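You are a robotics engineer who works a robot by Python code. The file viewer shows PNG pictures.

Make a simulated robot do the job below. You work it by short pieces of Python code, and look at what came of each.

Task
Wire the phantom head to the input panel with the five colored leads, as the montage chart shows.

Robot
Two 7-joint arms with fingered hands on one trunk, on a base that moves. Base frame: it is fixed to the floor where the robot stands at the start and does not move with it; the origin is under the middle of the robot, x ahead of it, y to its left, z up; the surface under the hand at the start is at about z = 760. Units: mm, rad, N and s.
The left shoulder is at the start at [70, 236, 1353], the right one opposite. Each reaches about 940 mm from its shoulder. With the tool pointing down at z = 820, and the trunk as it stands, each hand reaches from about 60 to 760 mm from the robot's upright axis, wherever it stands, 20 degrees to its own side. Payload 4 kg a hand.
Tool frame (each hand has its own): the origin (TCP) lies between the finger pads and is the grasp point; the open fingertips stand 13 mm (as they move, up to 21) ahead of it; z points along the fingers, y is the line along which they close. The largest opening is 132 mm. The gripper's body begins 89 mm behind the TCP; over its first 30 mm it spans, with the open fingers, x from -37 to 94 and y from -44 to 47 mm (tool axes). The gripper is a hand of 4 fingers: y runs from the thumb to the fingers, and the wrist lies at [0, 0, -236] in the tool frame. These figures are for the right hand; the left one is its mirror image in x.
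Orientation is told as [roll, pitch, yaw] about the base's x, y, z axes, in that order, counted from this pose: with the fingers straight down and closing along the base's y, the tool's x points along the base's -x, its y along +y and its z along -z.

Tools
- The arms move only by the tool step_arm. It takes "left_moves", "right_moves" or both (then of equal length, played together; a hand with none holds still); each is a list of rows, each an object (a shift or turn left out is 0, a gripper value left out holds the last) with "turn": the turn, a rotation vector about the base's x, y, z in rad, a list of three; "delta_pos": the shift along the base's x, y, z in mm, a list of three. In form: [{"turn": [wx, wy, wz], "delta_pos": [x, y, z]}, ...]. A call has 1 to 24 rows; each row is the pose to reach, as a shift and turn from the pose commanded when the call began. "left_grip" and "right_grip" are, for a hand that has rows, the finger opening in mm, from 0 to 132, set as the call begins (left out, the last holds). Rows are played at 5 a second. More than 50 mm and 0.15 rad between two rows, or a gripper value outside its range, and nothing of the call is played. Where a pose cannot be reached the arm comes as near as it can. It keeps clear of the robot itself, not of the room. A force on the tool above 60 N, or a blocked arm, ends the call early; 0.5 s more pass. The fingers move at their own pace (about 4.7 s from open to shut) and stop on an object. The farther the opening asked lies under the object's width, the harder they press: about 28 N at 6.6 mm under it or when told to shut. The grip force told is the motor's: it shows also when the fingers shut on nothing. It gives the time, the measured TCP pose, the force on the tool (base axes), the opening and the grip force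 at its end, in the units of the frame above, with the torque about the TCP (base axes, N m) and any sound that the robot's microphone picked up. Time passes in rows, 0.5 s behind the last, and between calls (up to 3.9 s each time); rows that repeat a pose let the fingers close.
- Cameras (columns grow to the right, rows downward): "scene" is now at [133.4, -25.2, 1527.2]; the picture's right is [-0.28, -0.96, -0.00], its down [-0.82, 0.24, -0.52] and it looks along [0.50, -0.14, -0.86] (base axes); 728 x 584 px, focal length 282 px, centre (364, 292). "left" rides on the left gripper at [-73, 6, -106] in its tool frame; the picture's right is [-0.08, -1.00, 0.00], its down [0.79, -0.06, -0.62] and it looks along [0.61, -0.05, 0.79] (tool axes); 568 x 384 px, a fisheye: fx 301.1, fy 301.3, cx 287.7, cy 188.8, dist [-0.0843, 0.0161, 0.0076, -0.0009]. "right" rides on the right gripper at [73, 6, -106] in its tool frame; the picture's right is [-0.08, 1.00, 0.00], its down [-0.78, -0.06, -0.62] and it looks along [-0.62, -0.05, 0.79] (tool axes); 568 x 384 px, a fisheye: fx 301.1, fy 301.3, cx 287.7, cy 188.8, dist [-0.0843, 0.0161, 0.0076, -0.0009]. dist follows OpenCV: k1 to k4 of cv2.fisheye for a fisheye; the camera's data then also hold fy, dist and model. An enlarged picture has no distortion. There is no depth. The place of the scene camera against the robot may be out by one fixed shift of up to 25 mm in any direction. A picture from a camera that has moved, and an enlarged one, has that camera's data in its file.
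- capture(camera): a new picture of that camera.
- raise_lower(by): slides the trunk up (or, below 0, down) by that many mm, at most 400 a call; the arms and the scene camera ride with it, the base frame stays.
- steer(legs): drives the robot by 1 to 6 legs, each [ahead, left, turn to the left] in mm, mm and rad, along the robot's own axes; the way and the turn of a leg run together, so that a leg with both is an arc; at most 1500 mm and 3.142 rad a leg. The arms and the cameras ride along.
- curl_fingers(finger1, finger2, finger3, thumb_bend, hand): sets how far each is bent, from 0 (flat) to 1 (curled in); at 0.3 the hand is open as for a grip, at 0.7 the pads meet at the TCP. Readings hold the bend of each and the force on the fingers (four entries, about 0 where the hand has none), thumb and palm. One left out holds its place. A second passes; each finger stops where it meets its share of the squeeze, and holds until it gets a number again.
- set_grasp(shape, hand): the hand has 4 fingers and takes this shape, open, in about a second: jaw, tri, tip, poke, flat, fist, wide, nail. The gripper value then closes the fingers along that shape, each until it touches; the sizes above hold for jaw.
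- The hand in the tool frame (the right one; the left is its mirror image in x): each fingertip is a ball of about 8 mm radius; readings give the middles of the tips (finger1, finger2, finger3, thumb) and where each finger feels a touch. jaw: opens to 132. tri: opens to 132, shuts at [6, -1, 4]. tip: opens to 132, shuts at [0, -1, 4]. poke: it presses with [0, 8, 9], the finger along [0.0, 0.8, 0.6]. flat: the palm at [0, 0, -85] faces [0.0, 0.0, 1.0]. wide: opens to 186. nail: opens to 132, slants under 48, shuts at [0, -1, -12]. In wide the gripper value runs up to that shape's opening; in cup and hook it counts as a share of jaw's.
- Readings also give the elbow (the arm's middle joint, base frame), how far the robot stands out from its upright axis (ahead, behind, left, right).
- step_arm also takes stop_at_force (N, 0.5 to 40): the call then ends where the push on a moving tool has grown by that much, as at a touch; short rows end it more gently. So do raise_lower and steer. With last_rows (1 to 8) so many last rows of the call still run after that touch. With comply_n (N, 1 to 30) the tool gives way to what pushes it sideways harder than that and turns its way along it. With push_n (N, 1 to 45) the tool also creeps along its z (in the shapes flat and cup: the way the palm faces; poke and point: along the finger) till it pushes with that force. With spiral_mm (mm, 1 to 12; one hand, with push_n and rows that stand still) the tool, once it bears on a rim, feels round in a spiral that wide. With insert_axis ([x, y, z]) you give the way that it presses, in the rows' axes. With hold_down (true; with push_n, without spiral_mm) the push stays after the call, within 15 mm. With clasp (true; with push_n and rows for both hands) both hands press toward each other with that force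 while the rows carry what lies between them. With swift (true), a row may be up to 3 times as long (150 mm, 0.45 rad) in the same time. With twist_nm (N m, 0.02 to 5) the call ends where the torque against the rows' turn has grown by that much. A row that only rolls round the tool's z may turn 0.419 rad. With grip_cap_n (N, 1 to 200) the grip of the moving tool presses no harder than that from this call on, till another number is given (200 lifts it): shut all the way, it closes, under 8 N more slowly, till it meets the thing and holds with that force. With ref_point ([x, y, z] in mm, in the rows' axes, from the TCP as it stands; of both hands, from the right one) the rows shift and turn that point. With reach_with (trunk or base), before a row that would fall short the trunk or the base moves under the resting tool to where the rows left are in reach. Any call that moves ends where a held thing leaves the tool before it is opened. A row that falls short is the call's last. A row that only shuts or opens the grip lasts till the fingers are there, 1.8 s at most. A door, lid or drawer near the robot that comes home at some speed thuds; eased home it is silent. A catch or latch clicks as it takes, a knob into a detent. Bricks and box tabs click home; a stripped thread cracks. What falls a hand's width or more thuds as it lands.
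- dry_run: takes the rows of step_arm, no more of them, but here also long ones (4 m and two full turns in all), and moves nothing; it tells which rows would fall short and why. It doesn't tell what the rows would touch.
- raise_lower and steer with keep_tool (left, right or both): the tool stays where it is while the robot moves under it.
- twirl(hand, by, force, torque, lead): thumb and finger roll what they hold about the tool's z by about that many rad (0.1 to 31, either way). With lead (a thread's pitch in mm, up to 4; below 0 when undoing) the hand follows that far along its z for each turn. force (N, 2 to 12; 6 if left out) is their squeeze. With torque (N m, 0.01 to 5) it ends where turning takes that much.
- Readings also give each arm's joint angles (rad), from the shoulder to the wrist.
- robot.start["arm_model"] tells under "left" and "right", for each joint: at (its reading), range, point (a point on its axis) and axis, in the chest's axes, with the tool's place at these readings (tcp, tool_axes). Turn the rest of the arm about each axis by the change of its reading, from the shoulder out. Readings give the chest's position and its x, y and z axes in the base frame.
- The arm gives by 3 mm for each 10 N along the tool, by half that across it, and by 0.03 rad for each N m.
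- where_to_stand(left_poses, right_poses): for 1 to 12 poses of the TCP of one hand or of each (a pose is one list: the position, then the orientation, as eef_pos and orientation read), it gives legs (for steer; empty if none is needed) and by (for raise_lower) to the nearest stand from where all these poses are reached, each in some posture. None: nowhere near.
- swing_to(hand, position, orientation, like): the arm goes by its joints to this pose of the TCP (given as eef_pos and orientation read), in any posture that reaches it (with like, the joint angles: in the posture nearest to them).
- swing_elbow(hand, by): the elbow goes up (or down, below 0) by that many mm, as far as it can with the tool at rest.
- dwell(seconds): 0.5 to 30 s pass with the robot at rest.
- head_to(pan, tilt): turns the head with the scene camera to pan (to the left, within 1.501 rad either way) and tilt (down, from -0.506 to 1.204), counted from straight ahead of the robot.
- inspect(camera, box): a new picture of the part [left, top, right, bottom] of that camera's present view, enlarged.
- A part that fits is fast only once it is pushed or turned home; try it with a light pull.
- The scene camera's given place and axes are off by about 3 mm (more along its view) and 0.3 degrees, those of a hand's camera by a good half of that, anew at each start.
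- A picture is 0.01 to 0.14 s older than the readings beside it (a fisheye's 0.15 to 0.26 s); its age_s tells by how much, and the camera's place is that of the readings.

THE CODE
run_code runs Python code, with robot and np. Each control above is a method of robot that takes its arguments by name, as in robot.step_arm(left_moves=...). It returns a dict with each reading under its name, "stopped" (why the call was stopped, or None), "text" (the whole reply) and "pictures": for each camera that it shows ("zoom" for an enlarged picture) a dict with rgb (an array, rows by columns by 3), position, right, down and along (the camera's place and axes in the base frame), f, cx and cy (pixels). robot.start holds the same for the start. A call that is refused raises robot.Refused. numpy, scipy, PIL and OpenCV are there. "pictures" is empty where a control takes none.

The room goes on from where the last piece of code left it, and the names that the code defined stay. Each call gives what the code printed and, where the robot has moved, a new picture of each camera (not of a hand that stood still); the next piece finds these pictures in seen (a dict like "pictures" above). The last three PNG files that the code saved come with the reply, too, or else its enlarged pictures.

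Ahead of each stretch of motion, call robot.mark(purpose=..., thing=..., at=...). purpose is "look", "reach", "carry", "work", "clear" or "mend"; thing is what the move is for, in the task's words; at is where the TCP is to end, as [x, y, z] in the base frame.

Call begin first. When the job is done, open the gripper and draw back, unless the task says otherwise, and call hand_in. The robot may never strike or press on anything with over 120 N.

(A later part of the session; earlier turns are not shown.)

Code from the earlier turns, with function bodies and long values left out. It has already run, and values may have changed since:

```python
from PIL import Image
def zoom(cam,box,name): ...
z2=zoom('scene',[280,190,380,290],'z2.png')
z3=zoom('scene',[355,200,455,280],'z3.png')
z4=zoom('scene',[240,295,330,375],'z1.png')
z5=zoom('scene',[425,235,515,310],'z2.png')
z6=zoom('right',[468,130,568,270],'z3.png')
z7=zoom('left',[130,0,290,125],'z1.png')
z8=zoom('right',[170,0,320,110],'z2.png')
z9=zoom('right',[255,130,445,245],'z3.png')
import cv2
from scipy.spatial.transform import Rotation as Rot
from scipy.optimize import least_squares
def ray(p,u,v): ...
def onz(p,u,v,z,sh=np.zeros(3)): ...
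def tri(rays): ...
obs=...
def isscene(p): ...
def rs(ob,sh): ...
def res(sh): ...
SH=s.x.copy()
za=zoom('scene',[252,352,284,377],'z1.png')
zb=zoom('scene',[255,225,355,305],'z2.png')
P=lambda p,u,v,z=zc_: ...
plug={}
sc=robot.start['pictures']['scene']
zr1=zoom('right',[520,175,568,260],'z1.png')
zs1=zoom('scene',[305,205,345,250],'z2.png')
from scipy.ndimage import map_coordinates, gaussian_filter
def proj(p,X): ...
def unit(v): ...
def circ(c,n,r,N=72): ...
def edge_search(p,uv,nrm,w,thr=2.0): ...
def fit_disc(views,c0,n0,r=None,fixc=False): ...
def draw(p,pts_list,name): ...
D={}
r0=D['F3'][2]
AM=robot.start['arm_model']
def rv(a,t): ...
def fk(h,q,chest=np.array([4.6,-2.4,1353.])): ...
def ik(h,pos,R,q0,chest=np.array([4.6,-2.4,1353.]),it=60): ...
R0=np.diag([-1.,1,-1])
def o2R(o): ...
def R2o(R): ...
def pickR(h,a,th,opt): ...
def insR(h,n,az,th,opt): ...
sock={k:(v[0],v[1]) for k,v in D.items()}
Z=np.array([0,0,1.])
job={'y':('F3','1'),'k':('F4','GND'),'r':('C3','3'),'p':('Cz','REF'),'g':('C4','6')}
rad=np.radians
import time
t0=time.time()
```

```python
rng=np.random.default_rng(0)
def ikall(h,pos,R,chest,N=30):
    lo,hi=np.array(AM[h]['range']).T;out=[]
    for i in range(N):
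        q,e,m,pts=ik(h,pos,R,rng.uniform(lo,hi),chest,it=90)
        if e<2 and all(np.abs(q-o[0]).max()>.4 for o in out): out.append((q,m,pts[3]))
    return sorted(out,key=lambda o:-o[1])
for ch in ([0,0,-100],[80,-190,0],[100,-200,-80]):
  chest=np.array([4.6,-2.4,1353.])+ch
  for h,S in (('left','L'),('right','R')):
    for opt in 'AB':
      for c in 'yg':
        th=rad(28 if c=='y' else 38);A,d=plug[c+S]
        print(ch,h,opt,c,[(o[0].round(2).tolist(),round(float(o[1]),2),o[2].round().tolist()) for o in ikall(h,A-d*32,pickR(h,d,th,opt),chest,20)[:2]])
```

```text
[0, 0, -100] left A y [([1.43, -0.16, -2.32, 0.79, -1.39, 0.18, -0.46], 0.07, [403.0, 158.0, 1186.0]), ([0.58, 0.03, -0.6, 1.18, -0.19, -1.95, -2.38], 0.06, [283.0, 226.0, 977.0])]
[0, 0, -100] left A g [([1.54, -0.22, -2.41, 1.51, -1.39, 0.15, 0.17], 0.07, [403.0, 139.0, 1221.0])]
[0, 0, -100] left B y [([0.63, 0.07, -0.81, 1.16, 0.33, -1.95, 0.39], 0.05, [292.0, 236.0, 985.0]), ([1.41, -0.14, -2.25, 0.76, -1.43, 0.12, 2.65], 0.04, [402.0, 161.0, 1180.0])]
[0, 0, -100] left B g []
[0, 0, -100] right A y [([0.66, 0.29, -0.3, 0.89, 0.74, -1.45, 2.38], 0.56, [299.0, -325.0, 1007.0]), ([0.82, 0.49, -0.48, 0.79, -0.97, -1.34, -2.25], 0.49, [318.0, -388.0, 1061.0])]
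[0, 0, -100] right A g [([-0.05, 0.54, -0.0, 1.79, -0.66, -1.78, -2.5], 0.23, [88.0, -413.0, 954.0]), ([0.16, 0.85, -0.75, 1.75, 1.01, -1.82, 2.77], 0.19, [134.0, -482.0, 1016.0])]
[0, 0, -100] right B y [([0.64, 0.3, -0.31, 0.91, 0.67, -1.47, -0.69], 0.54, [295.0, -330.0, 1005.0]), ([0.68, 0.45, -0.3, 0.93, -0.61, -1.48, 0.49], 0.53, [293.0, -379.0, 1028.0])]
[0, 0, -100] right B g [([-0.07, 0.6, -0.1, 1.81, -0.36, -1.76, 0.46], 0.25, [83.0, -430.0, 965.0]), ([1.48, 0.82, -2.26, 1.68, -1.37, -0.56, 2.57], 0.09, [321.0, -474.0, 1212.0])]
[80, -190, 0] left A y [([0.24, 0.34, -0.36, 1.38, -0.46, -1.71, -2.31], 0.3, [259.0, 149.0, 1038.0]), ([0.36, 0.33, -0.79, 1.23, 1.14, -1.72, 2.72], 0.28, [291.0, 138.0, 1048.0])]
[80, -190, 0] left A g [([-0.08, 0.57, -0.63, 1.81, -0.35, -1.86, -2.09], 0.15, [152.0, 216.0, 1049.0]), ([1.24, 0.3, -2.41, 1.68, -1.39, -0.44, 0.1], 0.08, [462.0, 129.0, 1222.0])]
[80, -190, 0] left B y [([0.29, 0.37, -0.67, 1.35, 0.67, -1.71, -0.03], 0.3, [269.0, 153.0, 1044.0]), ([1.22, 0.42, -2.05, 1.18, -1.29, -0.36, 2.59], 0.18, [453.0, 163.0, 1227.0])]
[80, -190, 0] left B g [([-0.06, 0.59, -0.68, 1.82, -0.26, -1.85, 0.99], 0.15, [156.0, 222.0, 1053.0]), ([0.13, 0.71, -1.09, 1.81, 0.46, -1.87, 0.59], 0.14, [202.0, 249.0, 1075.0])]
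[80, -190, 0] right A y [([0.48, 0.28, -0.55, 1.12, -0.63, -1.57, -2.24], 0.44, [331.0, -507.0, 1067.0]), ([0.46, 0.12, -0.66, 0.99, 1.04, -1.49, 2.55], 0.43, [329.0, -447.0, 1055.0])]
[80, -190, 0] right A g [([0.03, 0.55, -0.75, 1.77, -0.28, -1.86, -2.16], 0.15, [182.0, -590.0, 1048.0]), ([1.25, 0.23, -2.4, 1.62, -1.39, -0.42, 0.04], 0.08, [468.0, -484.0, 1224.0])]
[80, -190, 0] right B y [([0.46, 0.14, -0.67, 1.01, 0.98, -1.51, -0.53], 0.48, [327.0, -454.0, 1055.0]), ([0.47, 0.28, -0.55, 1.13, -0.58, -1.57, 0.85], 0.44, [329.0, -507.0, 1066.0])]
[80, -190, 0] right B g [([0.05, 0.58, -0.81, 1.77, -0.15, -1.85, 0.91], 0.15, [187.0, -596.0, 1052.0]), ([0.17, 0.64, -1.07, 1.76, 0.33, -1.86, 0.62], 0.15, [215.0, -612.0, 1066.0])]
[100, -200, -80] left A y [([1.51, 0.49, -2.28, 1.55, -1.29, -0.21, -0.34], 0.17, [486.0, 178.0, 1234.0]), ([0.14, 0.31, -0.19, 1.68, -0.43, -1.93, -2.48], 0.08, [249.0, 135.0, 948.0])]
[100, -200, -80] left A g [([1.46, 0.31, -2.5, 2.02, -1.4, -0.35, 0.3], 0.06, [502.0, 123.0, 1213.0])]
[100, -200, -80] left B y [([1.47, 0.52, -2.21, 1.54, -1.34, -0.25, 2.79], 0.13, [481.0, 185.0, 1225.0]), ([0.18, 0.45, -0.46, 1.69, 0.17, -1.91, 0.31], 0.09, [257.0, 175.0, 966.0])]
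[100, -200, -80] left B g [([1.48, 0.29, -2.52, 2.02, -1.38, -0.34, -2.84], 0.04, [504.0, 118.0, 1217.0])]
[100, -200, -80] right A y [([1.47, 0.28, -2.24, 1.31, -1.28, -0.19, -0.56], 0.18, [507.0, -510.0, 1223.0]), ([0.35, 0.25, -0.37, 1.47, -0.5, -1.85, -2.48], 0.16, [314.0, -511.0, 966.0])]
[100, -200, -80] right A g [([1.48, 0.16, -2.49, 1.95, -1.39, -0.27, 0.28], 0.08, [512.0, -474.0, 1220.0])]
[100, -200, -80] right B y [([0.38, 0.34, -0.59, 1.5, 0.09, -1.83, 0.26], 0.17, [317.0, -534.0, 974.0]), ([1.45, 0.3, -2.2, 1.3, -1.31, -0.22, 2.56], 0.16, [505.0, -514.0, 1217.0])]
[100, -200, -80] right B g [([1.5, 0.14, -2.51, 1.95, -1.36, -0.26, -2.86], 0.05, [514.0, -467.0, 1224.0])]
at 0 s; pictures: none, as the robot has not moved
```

```python
L0=robot.start['pictures']['left']
for n,uv in dict(baseFL=(203,125),baseFR=(349,127),baseL=(205,170),baseR=(340,175),bin=(530,200),leg1=(523,238),leg2=(485,250),chairL=(41,179)).items(): print(n,onz(L0,*uv,0))
print('gray thing',onz(sc,690,300,0,SH),onz(sc,690,300,450,SH))
qB=[0.29,0.37,-0.67,1.35,0.3,-1.71,0.3]
for ch in ([0,0,0],[0,-200,-40],[0,-200,0],[50,-200,0],[80,-200,0],[80,-200,50]):
  chest=np.array([4.6,-2.4,1353.])+ch
  for h,S,i,sg in (('left','L',0,-1),('right','R',1,1)):
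      line=f'{ch} {h[0]}: '
      for c in 'ykrpg':
        th=rad(28 if c=='y' else 38)
        A,d=plug[c+S];q,e,m,_=ik(h,A-d*32,pickR(h,d,th,'B'),qB,chest)
        line+=f'| {c} {m:.2f}{"!" if e>3 else ""} i'
        for az in (0,30,60,90):
            p,n=sock[job[c][i]]
            q2,e,m,_=ik(h,p+n*20,insR(h,n,sg*rad(az),th,'B'),q,chest)
            line+=f' {m:.1f}{"!" if e>3 else ""}'
      print(line)
```

```text
baseFL [ -4.88 308.47   0.  ]
baseFR [  29.34 -311.01    0.  ]
baseL [-240.33  315.78    0.  ]
baseR [-220.93 -314.78    0.  ]
bin [ -287.13 -1766.42     0.  ]
leg1 [ -673.91 -2008.19     0.  ]
leg2 [ -784.68 -1595.29     0.  ]
chairL [-367.4  1541.33    0.  ]
gray thing [  376.45 -2210.5      0.  ] [  299.63 -1567.69   450.  ]
[0, 0, 0] l: | y 0.36 i 0.2 0.5 0.5 0.0!| k 0.21 i 0.4 0.6 0.0! 0.0!| r 0.12 i 0.2 0.4 0.3 0.1| p 0.06 i 0.4 0.5 0.3 0.1| g 0.02 i 0.5 0.5 0.0! 0.1
[0, 0, 0] r: | y 0.51 i 0.4 0.3 0.3! 0.3!| k 0.59 i 0.3 0.4 0.4! 0.0!| r 0.54 i 0.4 0.4 0.3! 0.1!| p 0.64 i 0.4 0.2 0.2 0.3!| g 0.48 i 0.5 0.1 0.4 0.0!
[0, -200, -40] l: | y 0.31 i 0.5 0.0! 0.0! 0.0!| k 0.18 i 0.6 0.0! 0.0! 0.0!| r 0.14 i 0.7 0.4 0.0! 0.1| p 0.01 i 0.6 0.3 0.0! 0.1| g 0.10 i 0.5 0.0! 0.1 0.2
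[0, -200, -40] r: | y 0.46 i 0.4 0.4 0.2 0.0!| k 0.23 i 0.6 0.3 0.1 0.1!| r 0.18 i 0.5 0.4 0.2 0.0!| p 0.23 i 0.6 0.4 0.0 0.0!| g 0.09 i 0.5 0.5 0.0! 0.3
[0, -200, 0] l: | y 0.42 i 0.5 0.0! 0.0! 0.0!| k 0.29 i 0.6 0.0! 0.0! 0.0| r 0.24 i 0.6 0.5 0.0 0.1| p 0.12 i 0.6 0.5 0.0! 0.2| g 0.19 i 0.5 0.0 0.2 0.0!
[0, -200, 0] r: | y 0.51 i 0.4 0.4 0.2 0.3!| k 0.34 i 0.5 0.3 0.2 0.0!| r 0.28 i 0.5 0.3 0.3 0.3!| p 0.33 i 0.5 0.4 0.1 0.1!| g 0.19 i 0.5 0.5 0.1 0.3!
[50, -200, 0] l: | y 0.35 i 0.5 0.0! 0.0! 0.0!| k 0.23 i 0.6 0.0! 0.0! 0.0!| r 0.20 i 0.5 0.5 0.0! 0.1| p 0.08 i 0.6 0.0! 0.0! 0.0| g 0.17 i 0.6 0.0! 0.1 0.0
[50, -200, 0] r: | y 0.47 i 0.4 0.5 0.2 0.3!| k 0.26 i 0.6 0.4 0.1 0.4| r 0.22 i 0.5 0.4 0.1 0.3!| p 0.29 i 0.6 0.4 0.0! 0.3| g 0.15 i 0.6 0.5 0.0! 0.2
[80, -200, 0] l: | y 0.31 i 0.5 0.0! 0.0! 0.0!| k 0.20 i 0.5 0.0! 0.0! 0.0!| r 0.18 i 0.5 0.5 0.0! 0.1| p 0.06 i 0.6 0.0! 0.0! 0.0!| g 0.17 i 0.6 0.0! 0.0 0.0!
[80, -200, 0] r: | y 0.41 i 0.5 0.5 0.1 0.0!| k 0.23 i 0.6 0.3 0.0! 0.2| r 0.20 i 0.6 0.5 0.0 0.2!| p 0.28 i 0.6 0.0! 0.0! 0.2| g 0.14 i 0.6 0.5 0.0! 0.1
[80, -200, 50] l: | y 0.46 i 0.5 0.6 0.0! 0.0!| k 0.33 i 0.6 0.0! 0.0! 0.0!| r 0.30 i 0.4 0.6 0.0! 0.0| p 0.19 i 0.6 0.0! 0.0! 0.0| g 0.29 i 0.6 0.0! 0.0 0.0
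[80, -200, 50] r: | y 0.56 i 0.4 0.4 0.2 0.3!| k 0.37 i 0.6 0.4 0.1 0.2| r 0.33 i 0.5 0.4 0.2 0.3!| p 0.40 i 0.6 0.5 0.1 0.3| g 0.26 i 0.5 0.5 0.1 0.2
at 0 s; pictures: none, as the robot has not moved
```

```python
for ch in ([0,0,0],[0,0,40],[0,0,70]):
  chest=np.array([4.6,-2.4,1353.])+ch
  for h,S,i,sg in (('left','L',0,-1),('right','R',1,1)):
      line=f'{ch} {h[0]}: '
      for c in 'ykrpg':
        th=rad(28 if c=='y' else 38)
        A,d=plug[c+S];q,e,m,_=ik(h,A-d*32,pickR(h,d,th,'B'),qB,chest)
        line+=f'| {c} {m:.2f}{"!" if e>3 else ""} i'
        for az in (0,20,35,50):
            p,n=sock[job[c][i]]
            q,e,m,_=ik(h,p+n*20,insR(h,n,sg*rad(az),th,'B'),q,chest)
            line+=f' {m:.1f}{"!" if e>3 else ""}'
      print(line)
pre={}
for h,S in (('left','L'),('right','R')):
    A,d=plug['y'+S];R=pickR(h,d,rad(28),'B');p=A-d*32+[0,0,110]
    q,e,m,_=ik(h,p,R,qB);pre[h]=(p,R,q);print(h,p,R2o(R),q,e,m)
    for t in np.linspace(0,1,9):
        pp,RR,pts,_=fk(h,np.array(AM[h]['at'])*(1-t)+q*t);print('  ',pp.round(),RR[:,2],pts[5].round(),pts[3].round())
print(robot.where_to_stand(left_poses=[list(map(float,np.r_[plug[c+'L'][0]-plug[c+'L'][1]*32,R2o(pickR('left',plug[c+'L'][1],rad(28 if c=='y' else 38),'B'))])) for c in 'ykrpg'],
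 right_poses=[list(map(float,np.r_[plug[c+'R'][0]-plug[c+'R'][1]*32,R2o(pickR('right',plug[c+'R'][1],rad(28 if c=='y' else 38),'B'))])) for c in 'ykrpg']))
```

```text
[0, 0, 0] l: | y 0.36 i 0.2 0.5 0.7 0.8| k 0.21 i 0.4 0.7 0.8 0.9| r 0.12 i 0.2 0.4 0.4 0.5| p 0.06 i 0.4 0.6 0.6 0.7| g 0.02 i 0.5 0.6 0.7 0.8
[0, 0, 0] r: | y 0.51 i 0.4 0.7 0.7 0.4| k 0.59 i 0.3 0.6 0.4 0.4| r 0.54 i 0.4 0.6 0.4 0.0!| p 0.64 i 0.4 0.7 0.5 0.6| g 0.48 i 0.5 0.7 0.6 0.6
[0, 0, 40] l: | y 0.30 i 0.2 0.5 0.7 0.8| k 0.31 i 0.4 0.7 0.8 0.9| r 0.25 i 0.2 0.4 0.4 0.5| p 0.19 i 0.4 0.6 0.6 0.7| g 0.14 i 0.5 0.6 0.7 0.8
[0, 0, 40] r: | y 0.07! i 0.0! 0.0! 0.0! 0.0!| k 0.71 i 0.4 0.6 0.5 0.1!| r 0.65 i 0.4 0.6 0.2 0.3!| p 0.75 i 0.4 0.7 0.5 0.3| g 0.57 i 0.4 0.7 0.7 0.5
[0, 0, 70] l: | y 0.21! i 0.1 0.5 0.6 0.7| k 0.21 i 0.4 0.7 0.8 0.9| r 0.35 i 0.1 0.4 0.4 0.5| p 0.23 i 0.4 0.6 0.6 0.7| g 0.23 i 0.5 0.6 0.7 0.7
[0, 0, 70] r: | y 0.12! i 0.0! 0.0! 0.0! 0.0!| k 0.69 i 0.4 0.6 0.3 0.3!| r 0.74 i 0.4 0.4 0.4! 0.4!| p 0.83 i 0.4 0.7 0.4 0.0!| g 0.65 i 0.4 0.7 0.6 0.3
left [576.1  147.91 876.  ] [ 0.    0.49 -1.46] [ 0.61  0.06 -0.75  1.2   0.16 -1.98  0.5 ] 5.811688302318271e-13 0.03200716316857588
   [ 482.  -17. 1023.] [ 0.01 -0.   -1.  ] [ 481.  -16. 1259.] [ 414.  252. 1403.]
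   [ 522. -119. 1027.] [ 0.18 -0.29 -0.94] [ 481.  -50. 1249.] [ 418.  248. 1359.]
   [ 573. -190. 1057.] [ 0.37 -0.49 -0.79] [ 486.  -74. 1244.] [ 416.  245. 1314.]
   [ 635. -211. 1092.] [ 0.58 -0.52 -0.63] [ 499.  -88. 1240.] [ 408.  242. 1270.]
   [ 696. -179. 1106.] [ 0.75 -0.38 -0.54] [ 519.  -88. 1233.] [ 395.  240. 1227.]
   [ 736. -103. 1084.] [ 0.82 -0.12 -0.56] [ 543.  -75. 1216.] [ 376.  238. 1187.]
   [ 734.   -6. 1025.] [ 0.71  0.18 -0.68] [ 566.  -48. 1187.] [ 352.  237. 1148.]
   [678.  85. 948.] [ 0.4   0.4  -0.82] [ 584.  -10. 1143.] [ 323.  236. 1113.]
   [576. 148. 876.] [-0.05  0.47 -0.88] [ 589.   38. 1085.] [ 289.  236. 1082.]
right [ 648.99 -481.98  876.  ] [ 0.   -0.49 -1.47] [ 0.6   0.4  -0.28  1.04  0.04 -1.55 -0.11] 6.642115306284794e-13 0.4571743863776092
   [ 484. -461. 1052.] [ 0.01 -0.   -1.  ] [ 483. -460. 1288.] [ 232. -504. 1506.]
   [ 554. -548. 1080.] [ 0.37 -0.05 -0.93] [ 467. -536. 1300.] [ 172. -548. 1470.]
   [ 590. -642. 1103.] [ 0.61 -0.19 -0.77] [ 446. -596. 1285.] [ 125. -575. 1413.]
   [ 595. -724. 1100.] [ 0.69 -0.38 -0.62] [ 433. -634. 1247.] [  99. -583. 1341.]
   [ 586. -774. 1064.] [ 0.63 -0.55 -0.55] [ 437. -644. 1193.] [  98. -572. 1266.]
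   [ 580. -777. 1002.] [ 0.49 -0.66 -0.57] [ 464. -622. 1136.] [ 121. -542. 1196.]
   [ 591. -725.  935.] [ 0.33 -0.67 -0.66] [ 512. -567. 1092.] [ 164. -496. 1142.]
   [ 618. -622.  886.] [ 0.18 -0.59 -0.78] [ 575. -482. 1072.] [ 220. -435. 1110.]
   [ 649. -482.  876.] [ 0.05 -0.47 -0.88] [ 638. -372. 1085.] [ 279. -363. 1106.]
{'stopped': None, 'text': 'legs: [[150.0, -75.0, 0.0]]\nby: 0.0', 'legs': [[150.0, -75.0, 0.0]], 'by': 0.0, 'pictures': {}}
at 0 s; pictures: scene
```

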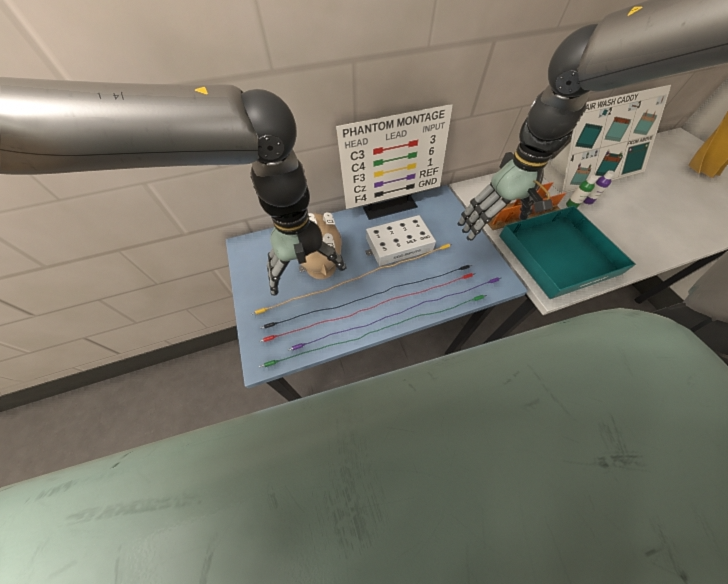

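```python
fl=lambda v:[float(x) for x in v]
def pose(p,R): return fl(np.r_[p,R2o(R)])
for h,S,i,sg in (('left','L',0,-1),('right','R',1,1)):
    for c in 'ykrpg':
        th=rad(28 if c=='y' else 38);A,d=plug[c+S];p,n=sock[job[c][i]]
        r1=robot.where_to_stand(**{h+'_poses':[pose(A-d*32+[0,0,5],pickR(h,d,th,'B'))]})
        r2=robot.where_to_stand(**{h+'_poses':[pose(p+n*20,insR(h,n,sg*rad(35),th,'B'))]})
        print(h,c,r1['legs'],r1['by'],r2['legs'],r2['by'])
st=robot.start
for h,S in (('left','L'),('right','R')):
  for opt in 'AB':
    A,d=plug['y'+S];R=pickR(h,d,rad(28),opt);p=A-d*32+[0,0,5]
    r=robot.dry_run(**{h+'_moves':[{'delta_pos':fl(p-st[h+'_eef_pos']),'turn':fl(Rot.from_matrix(R@o2R(st[h+'_orientation']).T).as_rotvec())}]})
    print(h,opt,r)
```

```text
left y [[75.0, 0.0, 0.0]] -100.0 [] 0.0
left k [] -200.0 [] 0.0
left r [[75.0, -75.0, 0.0]] 0.0 [[75.0, 0.0, 0.0]] 0.0
left p [[75.0, -75.0, 0.0]] 0.0 [] 0.0
left g [] -100.0 [] 0.0
right y [[75.0, -75.0, 0.0]] -100.0 [] -200.0
right k [] -200.0 [[75.0, 0.0, 0.0]] -100.0
right r [] -100.0 [[75.0, -75.0, 0.0]] -100.0
right p [] -100.0 [] -200.0
right g [] 0.0 [] -100.0
left A {'stopped': None, 'text': 'left hand would fall short: row 1 (row 1: joint 3 at its end (1 is at the shoulder); short by 12.0 mm and 0.07 rad; another posture of the arm reaches the last pose; with reach_with the robot looks for a place from which the rows are in reach)\nleft fingertips at the last pose, as now bent (base frame): [[498.0, 162.0, 778.0], [501.0, 142.0, 767.0], [503.0, 122.0, 756.0], [650.0, 158.0, 768.0]]', 'left hand would fall short': 'row 1 (row 1: joint 3 at its end (1 is at the shoulder); short by 12.0 mm and 0.07 rad; another posture of the arm reaches the last pose; with reach_with the robot looks for a place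 from which the rows are in reach)', 'left fingertips at the last pose, as now bent (base frame)': [[498.0, 162.0, 778.0], [501.0, 142.0, 767.0], [503.0, 122.0, 756.0], [650.0, 158.0, 768.0]], 'pictures': {}}
left B {'stopped': None, 'text': 'left hand would fall short: row 1 (row 1: joint 3, 7 at its end (1 is at the shoulder); short by 77.0 mm and 0.384 rad; another posture of the arm reaches the last pose; with reach_with the robot looks for a place from which the rows are in reach)\nleft fingertips at the last pose, as now bent (base frame): [[650.0, 138.0, 756.0], [648.0, 159.0, 767.0], [645.0, 179.0, 778.0], [499.0, 141.0, 768.0]]', 'left hand would fall short': 'row 1 (row 1: joint 3, 7 at its end (1 is at the shoulder); short by 77.0 mm and 0.384 rad; another posture of the arm reaches the last pose; with reach_with the robot looks for a place from which the rows are in reach)', 'left fingertips at the last pose, as now bent (base frame)': [[650.0, 138.0, 756.0], [648.0, 159.0, 767.0], [645.0, 179.0, 778.0], [499.0, 141.0, 768.0]], 'pictures': {}}
right A {'stopped': None, 'text': 'right hand would fall short: row 1 (row 1: joint 1, 2 at its end (1 is at the shoulder); short by 199.0 mm and 1.047 rad; another posture of the arm reaches the last pose; with reach_with the robot looks for a place from which the rows are in reach)\nright fingertips at the last pose, as now bent (base frame): [[577.0, -511.0, 779.0], [575.0, -491.0, 768.0], [573.0, -471.0, 757.0], [724.0, -476.0, 769.0]]', 'right hand would fall short': 'row 1 (row 1: joint 1, 2 at its end (1 is at the shoulder); short by 199.0 mm and 1.047 rad; another posture of the arm reaches the last pose; with reach_with the robot looks for a place from which the rows are in reach)', 'right fingertips at the last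 pose, as now bent (base frame)': [[577.0, -511.0, 779.0], [575.0, -491.0, 768.0], [573.0, -471.0, 757.0], [724.0, -476.0, 769.0]], 'pictures': {}}
right B {'stopped': None, 'text': 'right hand would fall short: row 1 (row 1: joint 1, 2 at its end (1 is at the shoulder); short by 166.0 mm and 0.785 rad; another posture of the arm reaches the last pose; with reach_with the robot looks for a place from which the rows are in reach)\nright fingertips at the last pose, as now bent (base frame): [[721.0, -457.0, 757.0], [723.0, -477.0, 768.0], [725.0, -497.0, 779.0], [574.0, -490.0, 769.0]]', 'right hand would fall short': 'row 1 (row 1: joint 1, 2 at its end (1 is at the shoulder); short by 166.0 mm and 0.785 rad; another posture of the arm reaches the last pose; with reach_with the robot looks for a place from which the rows are in reach)', 'right fingertips at the last pose, as now bent (base frame)': [[721.0, -457.0, 757.0], [723.0, -477.0, 768.0], [725.0, -497.0, 779.0], [574.0, -490.0, 769.0]], 'pictures': {}}
at 0 s; pictures: scene
```

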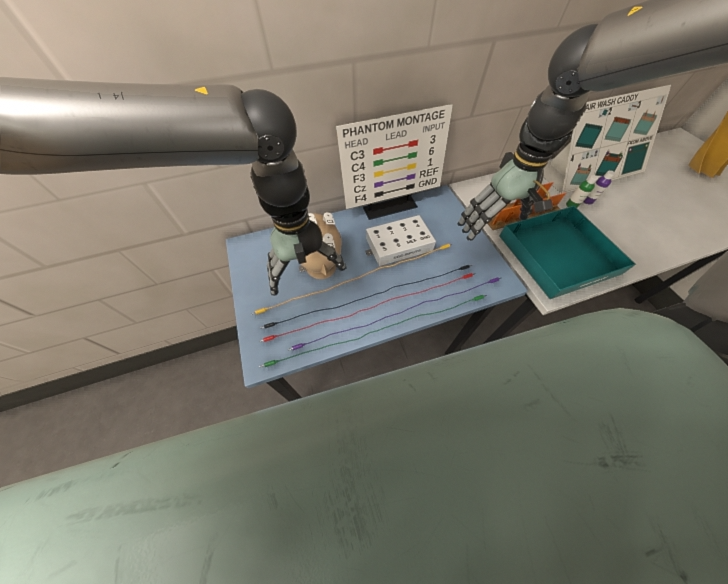

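```python
for ch in ([60,-80,0],[100,-100,0],[100,-100,40],[100,-100,70],[150,-75,0],[150,-75,70],[120,-150,60],[120,-180,60]):
  chest=np.array([4.6,-2.4,1353.])+ch
  for h,S,i,sg in (('left','L',0,-1),('right','R',1,1)):
      line=f'{ch} {h[0]}: '
      for c in 'ykrpg':
        th=rad(28 if c=='y' else 38)
        A,d=plug[c+S];q,e,m,pts=ik(h,A-d*32,pickR(h,d,th,'B'),qB,chest)
        line+=f'| {c} {m:.2f}{"!" if e>3 else ""} {np.linalg.norm(pts[5]-pts[1]):.0f} i'
        for az in (0,20,35,50):
            p,n=sock[job[c][i]]
            q,e,m,pts=ik(h,p+n*20,insR(h,n,sg*rad(az),th,'B'),q,chest)
            if az:line+=f' {m:.1f}{"!" if e>3 else ""}'
        line+=f' {np.linalg.norm(pts[5]-pts[1]):.0f}'
      print(line)
```

```text
[60, -80, 0] l: | y 0.25 606 i 0.7 0.7 0.6 470| k 0.12 591 i 0.6 0.6 0.7 480| r 0.07 564 i 0.7 0.6 0.6 528| p 0.00! 564 i 0.7 0.7 0.7 509| g 0.03 517 i 0.7 0.7 0.7 537
[60, -80, 0] r: | y 0.55 637 i 0.8 0.9 0.8 640| k 0.40 581 i 0.8 0.7 0.7 628| r 0.37 555 i 0.8 0.7 0.6 651| p 0.48 539 i 0.8 0.7 0.7 609| g 0.33 502 i 0.8 0.8 0.7 594
[100, -100, 0] l: | y 0.21 573 i 0.6 0.5 0.5 438| k 0.09 559 i 0.5 0.5 0.6 452| r 0.06 533 i 0.7 0.7 0.6 488| p 0.00! 534 i 0.6 0.6 0.7 472| g 0.03 490 i 0.6 0.7 0.7 506
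[100, -100, 0] r: | y 0.47 604 i 0.8 0.9 0.9 607| k 0.34 551 i 0.9 0.8 0.7 593| r 0.32 528 i 0.8 0.8 0.7 616| p 0.45 510 i 0.9 0.8 0.7 575| g 0.29 478 i 0.8 0.9 0.8 561
[100, -100, 40] l: | y 0.32 600 i 0.7 0.7 0.6 467| k 0.19 588 i 0.6 0.6 0.7 482| r 0.16 564 i 0.8 0.8 0.7 507| p 0.07 564 i 0.6 0.7 0.8 493| g 0.13 523 i 0.7 0.7 0.8 530
[100, -100, 40] r: | y 0.59 630 i 0.8 0.9 0.9 635| k 0.44 581 i 0.8 0.8 0.7 619| r 0.42 559 i 0.8 0.8 0.7 641| p 0.54 542 i 0.8 0.9 0.8 602| g 0.38 513 i 0.8 1.0 0.8 588
[100, -100, 70] l: | y 0.42 621 i 0.7 0.8 0.7 490| k 0.28 611 i 0.7 0.7 0.8 506| r 0.24 588 i 0.7 0.8 0.8 522| p 0.15 588 i 0.7 0.7 0.8 511| g 0.20 549 i 0.8 0.8 0.8 550
[100, -100, 70] r: | y 0.68 650 i 0.7 0.8 0.9 657| k 0.52 604 i 0.8 0.8 0.7 639| r 0.50 583 i 0.8 0.9 0.8 661| p 0.61 567 i 0.8 0.9 0.8 623| g 0.45 539 i 0.8 1.0 0.8 610
[150, -75, 0] l: | y 0.15 543 i 0.6 0.5 0.4 412| k 0.03 536 i 0.4 0.4 0.5 420| r 0.00 513 i 0.6 0.6 0.6 456| p 0.00! 521 i 0.5 0.5 0.5 433| g 0.00! 475 i 0.5 0.5 0.6 465
[150, -75, 0] r: | y 0.46 568 i 0.9 0.9 0.9 577| k 0.36 520 i 0.8 0.7 0.7 570| r 0.35 498 i 0.9 0.8 0.7 587| p 0.51 488 i 0.7 0.8 0.8 550| g 0.35 455 i 0.7 0.8 0.8 533
[150, -75, 70] l: | y 0.35 594 i 0.7 0.7 0.6 467| k 0.21 590 i 0.7 0.7 0.7 477| r 0.19 569 i 0.7 0.7 0.7 493| p 0.11 577 i 0.6 0.6 0.7 475| g 0.16 536 i 0.6 0.7 0.8 513
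[150, -75, 70] r: | y 0.65 617 i 0.8 0.9 1.0 628| k 0.53 576 i 0.8 0.8 0.8 619| r 0.52 556 i 0.8 0.9 0.8 634| p 0.66 547 i 0.9 0.9 0.8 600| g 0.50 518 i 0.9 1.0 0.9 584
[120, -150, 60] l: | y 0.40 595 i 0.7 0.6 0.6 464| k 0.27 581 i 0.6 0.7 0.7 489| r 0.25 558 i 0.7 0.7 0.7 488| p 0.15 553 i 0.6 0.6 0.7 486| g 0.23 520 i 0.7 0.8 0.8 535
[120, -150, 60] r: | y 0.57 628 i 0.7 0.8 0.9 631| k 0.41 584 i 0.8 0.9 0.8 604| r 0.39 564 i 0.8 0.9 0.8 629| p 0.49 542 i 0.8 1.0 0.8 591| g 0.34 521 i 0.8 0.9 0.9 581
[120, -180, 60] l: | y 0.43 593 i 0.7 0.6 0.6 463| k 0.30 576 i 0.6 0.7 0.7 494| r 0.28 554 i 0.7 0.7 0.7 483| p 0.17 545 i 0.6 0.6 0.7 487| g 0.27 516 i 0.7 0.8 0.8 541
[120, -180, 60] r: | y 0.55 629 i 0.7 0.8 0.9 630| k 0.38 586 i 0.8 1.0 0.8 597| r 0.35 566 i 0.8 0.9 0.8 624| p 0.44 540 i 0.8 1.0 0.9 586| g 0.30 524 i 0.8 0.9 0.9 579
at 0 s; pictures: none, as the robot has not moved
```

```python
robot.mark(purpose='reach',thing='yellow lead',at=[649,-482,770])
r=robot.raise_lower(by=60);print(r['stopped'])
r=robot.steer(legs=[[110,-150,0]]);print(r['text'])
st=r
```

```text
None
time_s: 3.3
left_eef_pos: [595.4, -169.6, 1077.4]
left_orientation: [0.004, 0.004, -0.003]
left_force: [0.2, -0.2, 0.6]
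left_ft_torque: [0.0, 0.03, -0.03]
left_width: 132.0
left_grasp_force: 0.1
left_shape: jaw
left_bend: [0.3, 0.3, 0.3, 0.3]
left_finger forces: [0.1, 0.1, 0.0, 0.0, 0.0, 0.0]
left_fingertips: [[-22.9, 73.9, 6.2], [-0.1, 73.5, 5.1], [23.0, 72.8, 4.7], [0.0, -76.3, 4.5]]
left_joint angles: [1.735, 0.133, -1.841, 1.655, -1.311, 0.14, -1.623]
left_elbow: [523.5, 99.2, 1462.1]
right_eef_pos: [596.1, -614.5, 1103.9]
right_orientation: [0.003, 0.004, -0.004]
right_force: [-0.1, -0.3, 0.0]
right_ft_torque: [-0.01, 0.0, 0.0]
right_width: 131.9
right_grasp_force: 0.0
right_shape: jaw
right_bend: [0.3, 0.3, 0.3, 0.3]
right_finger forces: [0.0, 0.0, 0.0, 0.0, 0.0, 0.0]
right_fingertips: [[23.3, 74.0, 4.5], [0.1, 74.0, 5.6], [-22.8, 74.0, 5.6], [-0.4, -74.7, 4.6]]
right_joint angles: [-0.689, 2.234, 0.248, 1.791, -0.925, 0.37, 0.66]
right_elbow: [341.2, -654.3, 1565.2]
trunk travel left (down, up): [-893.0, 47.0]
robot x, y, heading: [107.6, -148.2, -0.001]
stands out: [587.0, 288.0, 310.0, 591.0]
chest position: [114.4, -153.9, 1413.4]
chest axes: [[1.0, -0.0032, -0.0048], [0.0032, 1.0, 0.0032], [0.0048, -0.0032, 1.0]]
head pan, tilt: [-0.283, 1.025]
at 3 s; pictures: scene, right, left
```

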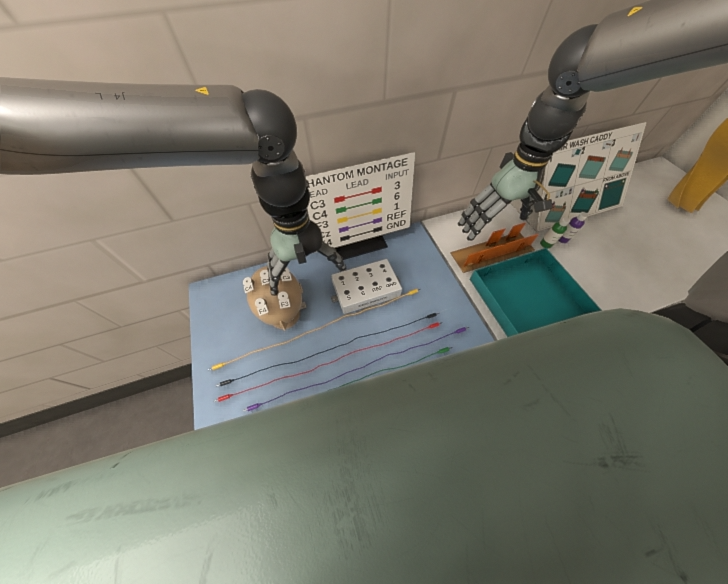

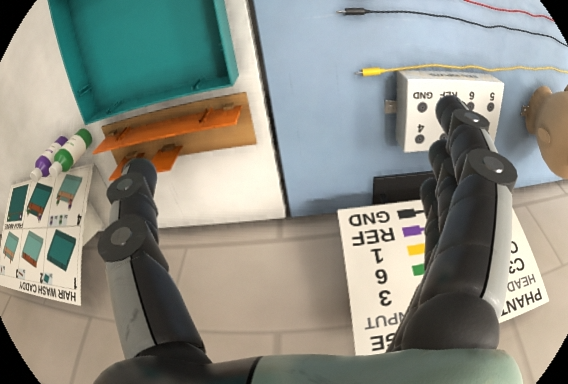

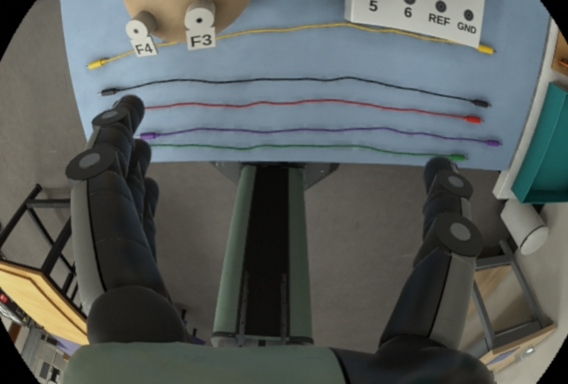

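```python
S2=dict(seen)
def zat(cam,X,half,name=None,base=None):
    b=base or robot.capture(camera=cam)['pictures'][cam]
    u,v=proj(b,X)[0];H,W=b['rgb'].shape[:2]
    hv=half*(0.8 if cam=='scene' else 1)
    box=[max(0,u-half),max(0,v-hv),min(W,u+half),min(H,v+hv)]
    p=robot.inspect(camera=cam,box=[int(round(x)) for x in box])['pictures']['zoom'];p['cam']=cam
    if name: Image.fromarray(p['rgb']).save(name)
    return p
a1=zat('scene',[675,-55,945],35,'z1.png')
a2=zat('scene',[710,-335,811],45)
a3=zat('left',[640,-55,940],50,'z2.png')
a4=zat('left',[680,-350,811],60)
a5=zat('right',[710,-340,811],50,'z3.png')
a6=zat('scene',[500,130,766],45)
a7=zat('scene',[540,-530,766],50)
a8=zat('left',[500,130,766],55)
a9=zat('left',[540,-530,766],65)
a10=zat('right',[600,-520,766],50)
```

```text
at 3 s; pictures: z1.png, z2.png, z3.png
```

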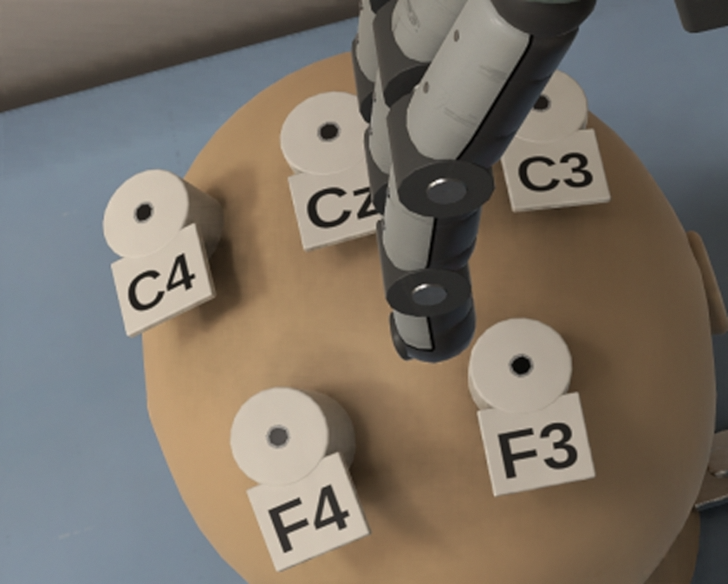

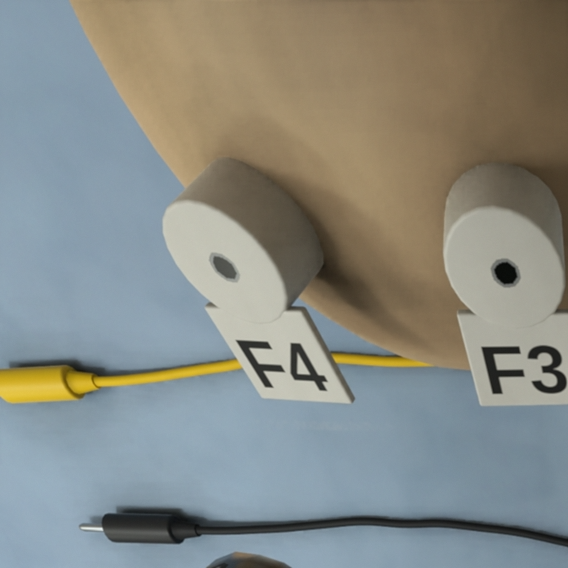

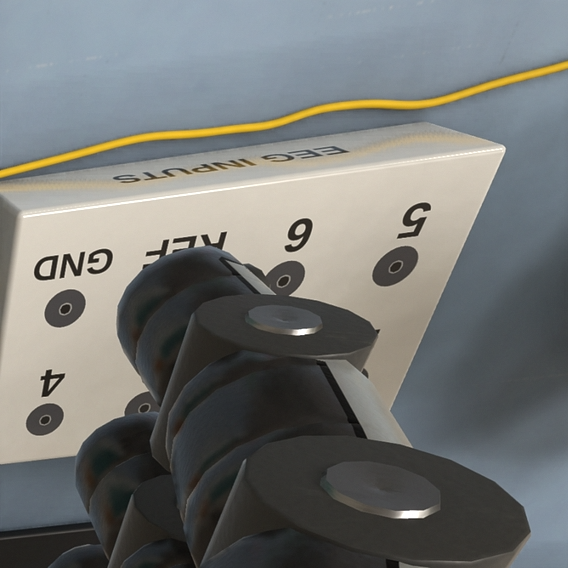

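```python
def sv(name,*ps):
    H=max(p['rgb'].shape[0] for p in ps)
    Image.fromarray(np.hstack([np.pad(p['rgb'],((0,H-p['rgb'].shape[0]),(0,0),(0,0))) for p in ps])).save(name)
sv('z1.png',a2,a4);sv('z2.png',a6,a8);sv('z3.png',a7,a9,a10)
```

```text
at 3 s; pictures: z1.png, z2.png, z3.png
```

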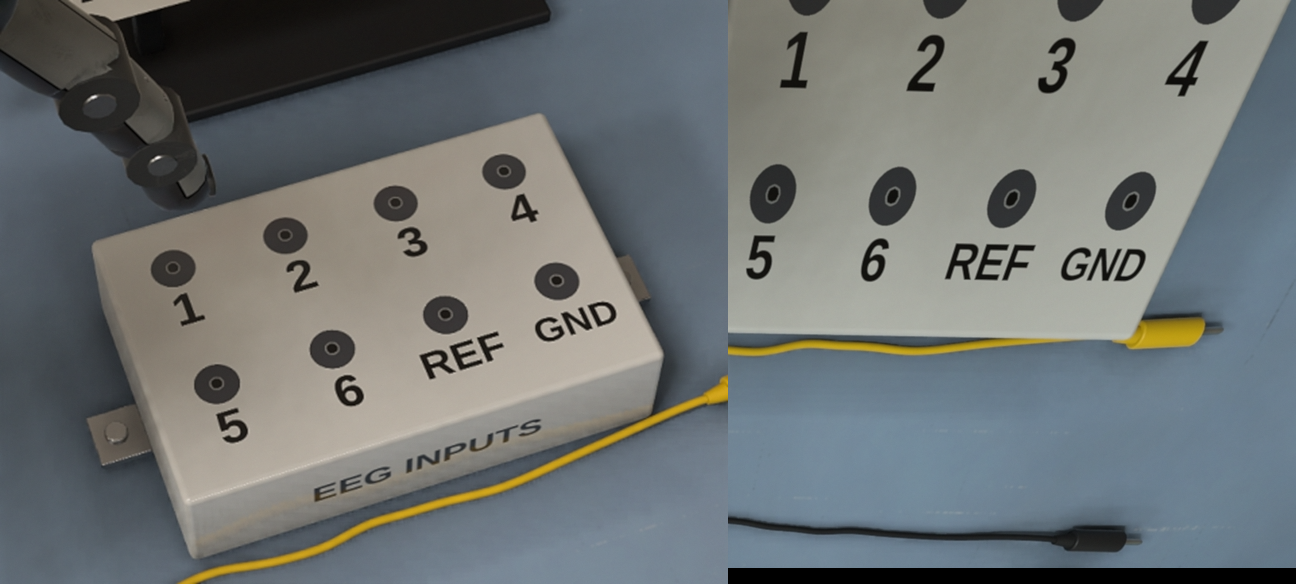

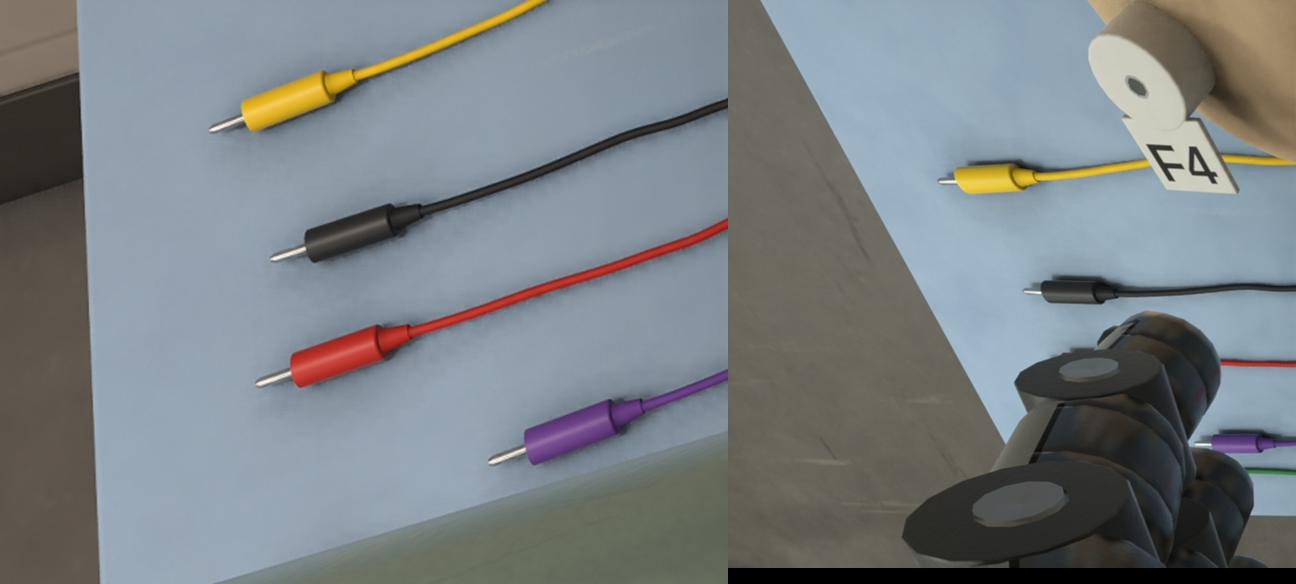

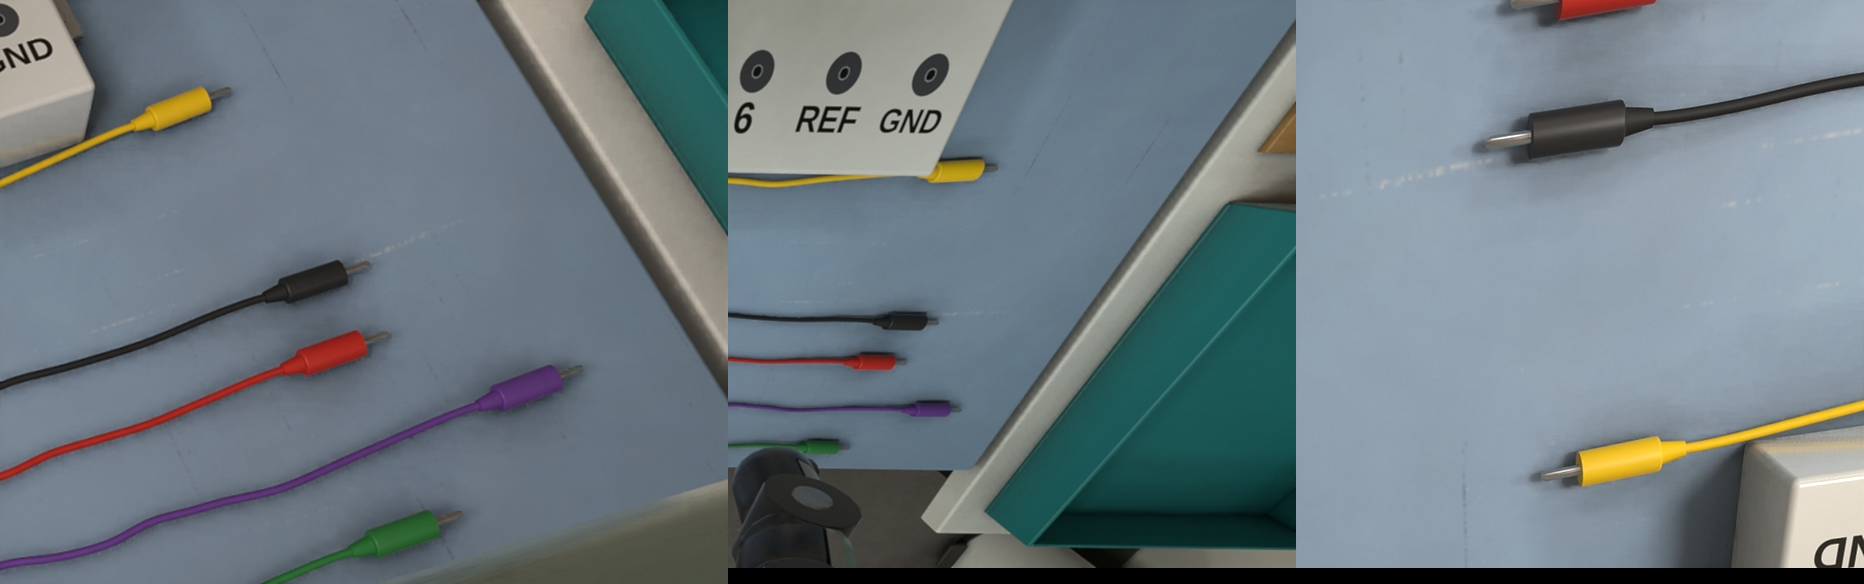

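```python
for p in (z2,z3,z4,z5,zs1,za,zb): p['cam']='scene';p['stand']=0
for p in (z6,z8,z9,zr1): p['cam']='right';p['stand']=0
z7['cam']='left';z7['stand']=0
O={k:list(v) for k,v in obs.items()}
def add(p,d,dx=0):
    for k,(u,v) in d.items(): O.setdefault(k,[]).append((p,u-dx,v))
O['C3']=[];O['F3']=[];O['Cz']=[]
add(zs1,dict(C3=(406.5,136),F3=(408.5,421),Cz=(170,150)))
add(zr1,dict(C3=(86,397),F3=(299,209),Cz=(316.5,418),F4=(544,188),C4=(447,370)))
add(z3,{'1':(155,232),'5':(200,322)});add(z4,dict(yL=(117,141)));add(z5,dict(yR=(228,73)))
add(a1,dict(C4=(143.5,212),Cz=(328.5,131.5),C3=(540,103),F4=(278.5,436.5),F3=(520.5,365.5)))
add(a3,dict(F4=(224.5,267),F3=(505.5,272)))
add(a5,{'5':(395.5,266.5),'6':(283,280.5),'GND':(65,308.5),'4':(45,420)})
add(a2,{'1':(173,268),'2':(285.5,235),'3':(395.5,203),'4':(504,171),'5':(217,383.5),'6':(332,348.5),'REF':(445.5,314),'GND':(556.5,280.5)})
add(a4,{'5':(773,193.5),'6':(892.5,196),'REF':(1012,198.5),'GND':(1131,201)},728)
add(a6,dict(yL=(209,130),kL=(270,260),rL=(255,385),pL=(488,462)))
add(a8,dict(yL=(938,181.5),kL=(1023,291.5),pL=(1194,444)),728)
add(a7,dict(yR=(232,90),kR=(370,264),rR=(389,334),pR=(584,368),gR=(463,513)))
add(a9,dict(yR=(999,167),kR=(939,321),rR=(906,361),pR=(961,408)),728)
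add(a10,dict(kR=(1484,144),yR=(1538,477)),1296)
CAL={c:np.zeros(6) for c in ('scene','left','right')};ODO=np.zeros(3)
def camM(p,cal=None,odo=None):
    cal=cal or CAL;odo=ODO if odo is None else odo
    M=np.stack([p['right'],p['down'],p['along']],1);c=cal[p['cam']]
    o=np.array(p['position'])+M@c[:3];M=M@Rot.from_rotvec(c[3:]/1000).as_matrix()
    if p.get('stand')==0:
        Rz=rv([0,0,1],odo[2]/1000);o=Rz@o+[odo[0],odo[1],0];M=Rz@M
    return o,M
def pix(p,c):
    x=c[:,0]/c[:,2];y=c[:,1]/c[:,2]
    if p.get('model')=='fisheye':
        r=np.hypot(x,y)+1e-12;t=np.arctan(r);k=p['dist']
        td=t*(1+k[0]*t**2+k[1]*t**4+k[2]*t**6+k[3]*t**8)
        return np.stack([p['f']*x*td/r+p['cx'],p['fy']*y*td/r+p['cy']],1)
    return np.stack([p['f']*x+p['cx'],p['f']*y+p['cy']],1)
def cdir(p,u,v):
    if p.get('model')=='fisheye':
        K=np.array([[p['f'],0,p['cx']],[0,p['fy'],p['cy']],[0,0,1.]])
        x,y=cv2.fisheye.undistortPoints(np.array([[[u,v]]],float),K,np.array(p['dist']))[0,0]
    else: x=(u-p['cx'])/p['f']; y=(v-p['cy'])/p['f']
    return unit([x,y,1])
def proj(p,X):
    o,M=camM(p);return pix(p,(np.atleast_2d(X)-o)@M)
def ray(p,u,v):
    o,M=camM(p);return o,unit(M@cdir(p,u,v))
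def onz(p,u,v,z):
    o,d=ray(p,u,v);return o+d*(z-o[2])/d[2]
def zat(cam,X,half,name=None):
    b=robot.capture(camera=cam)['pictures'][cam];b['cam']=cam
    u,v=proj(b,X)[0];H,W=b['rgb'].shape[:2]
    hv=half*(0.8 if cam=='scene' else 1)
    box=[max(0,u-half),max(0,v-hv),min(W,u+half),min(H,v+hv)]
    p=robot.inspect(camera=cam,box=[int(round(x)) for x in box])['pictures']['zoom'];p['cam']=cam
    if name: Image.fromarray(p['rgb']).save(name)
    return p
names=list(O);cams=['scene','left','right']
X0=np.array([tri([ray(*o) for o in O[k]])[0] for k in names])
def bres(x):
    cal={c:x[6*i:6*i+6] for i,c in enumerate(cams)};odo=x[18:21];X=x[21:].reshape(-1,3);out=[];cache={}
    for k,Xk in zip(names,X):
        for p,u,v in O[k]:
            if id(p) not in cache: cache[id(p)]=camM(p,cal,odo)
            o,M=cache[id(p)];out+=list(np.cross(unit((Xk-o)@M),cdir(p,u,v))/(0.001 if k[-1] in 'LR' else 0.0005))
    out+=list(x[:3]/15)+list(x[3:6]/4)+list(x[6:9]/1.5)+list(x[9:12]/2.5)+list(x[12:15]/1.5)+list(x[15:18]/2.5)+list(odo/3)
    zs=np.array([Xk[2] for k,Xk in zip(names,X) if k[-1] in 'LR']);out+=list((zs-zs.mean())/0.3)
    zs=np.array([Xk[2] for k,Xk in zip(names,X) if k in ('1','2','3','4','5','6','REF','GND')]);out+=list((zs-zs.mean())/0.1)
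    return np.array(out)
sol=least_squares(bres,np.r_[np.zeros(21),X0.ravel()],loss='soft_l1');x=sol.x
CAL={c:x[6*i:6*i+6].copy() for i,c in enumerate(cams)};ODO=x[18:21].copy();PT=dict(zip(names,x[21:].reshape(-1,3)))
print(CAL,ODO,np.sqrt((sol.fun**2).mean()))
print(np.sqrt(np.diag(np.linalg.inv(sol.jac.T@sol.jac)))[:24])
for k in names:print(k,PT[k])
```

```text
{'scene': array([ 9.14,  3.07, 22.38, -4.74, 10.42, -0.43]), 'left': array([1.62, 5.04, 2.13, 0.26, 2.91, 9.14]), 'right': array([10.21,  2.92,  1.03,  2.99,  1.02,  1.08])} [ 6.41 -7.2  -0.16] 0.907789919804935
[4.07 3.28 4.5  2.79 3.39 2.14 2.64 2.31 2.77 2.11 1.87 2.32 4.5  2.95 1.96 2.77 2.18 2.05 1.06 1.42 0.86 2.84 2.78 2.96]
C3 [ 715.21 -116.76  957.7 ]
F3 [643.71 -99.76 952.01]
Cz [710.24 -68.03 971.77]
2 [ 742.27 -312.79  823.95]
3 [ 744.74 -358.91  823.94]
4 [ 747.49 -405.29  823.91]
6 [ 686.78 -315.78  823.92]
REF [ 689.12 -362.03  823.95]
GND [ 691.65 -408.55  823.93]
kL [526.49 139.77 781.16]
rL [487.37 145.59 781.16]
pL [441.52  75.19 781.21]
gL [417.93 150.8  781.19]
kR [ 555.19 -532.35  781.07]
rR [ 522.88 -525.9   781.07]
pR [ 486.04 -596.47  781.17]
gR [ 442.71 -521.28  781.15]
F4 [640.66 -42.07 952.08]
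C4 [709.57 -18.43 958.47]
1 [ 739.45 -266.88  823.94]
5 [ 684.42 -269.52  823.94]
yL [576.89 158.11 781.15]
yR [ 652.85 -509.95  780.97]
at 3 s; pictures: none, as the robot has not moved
```

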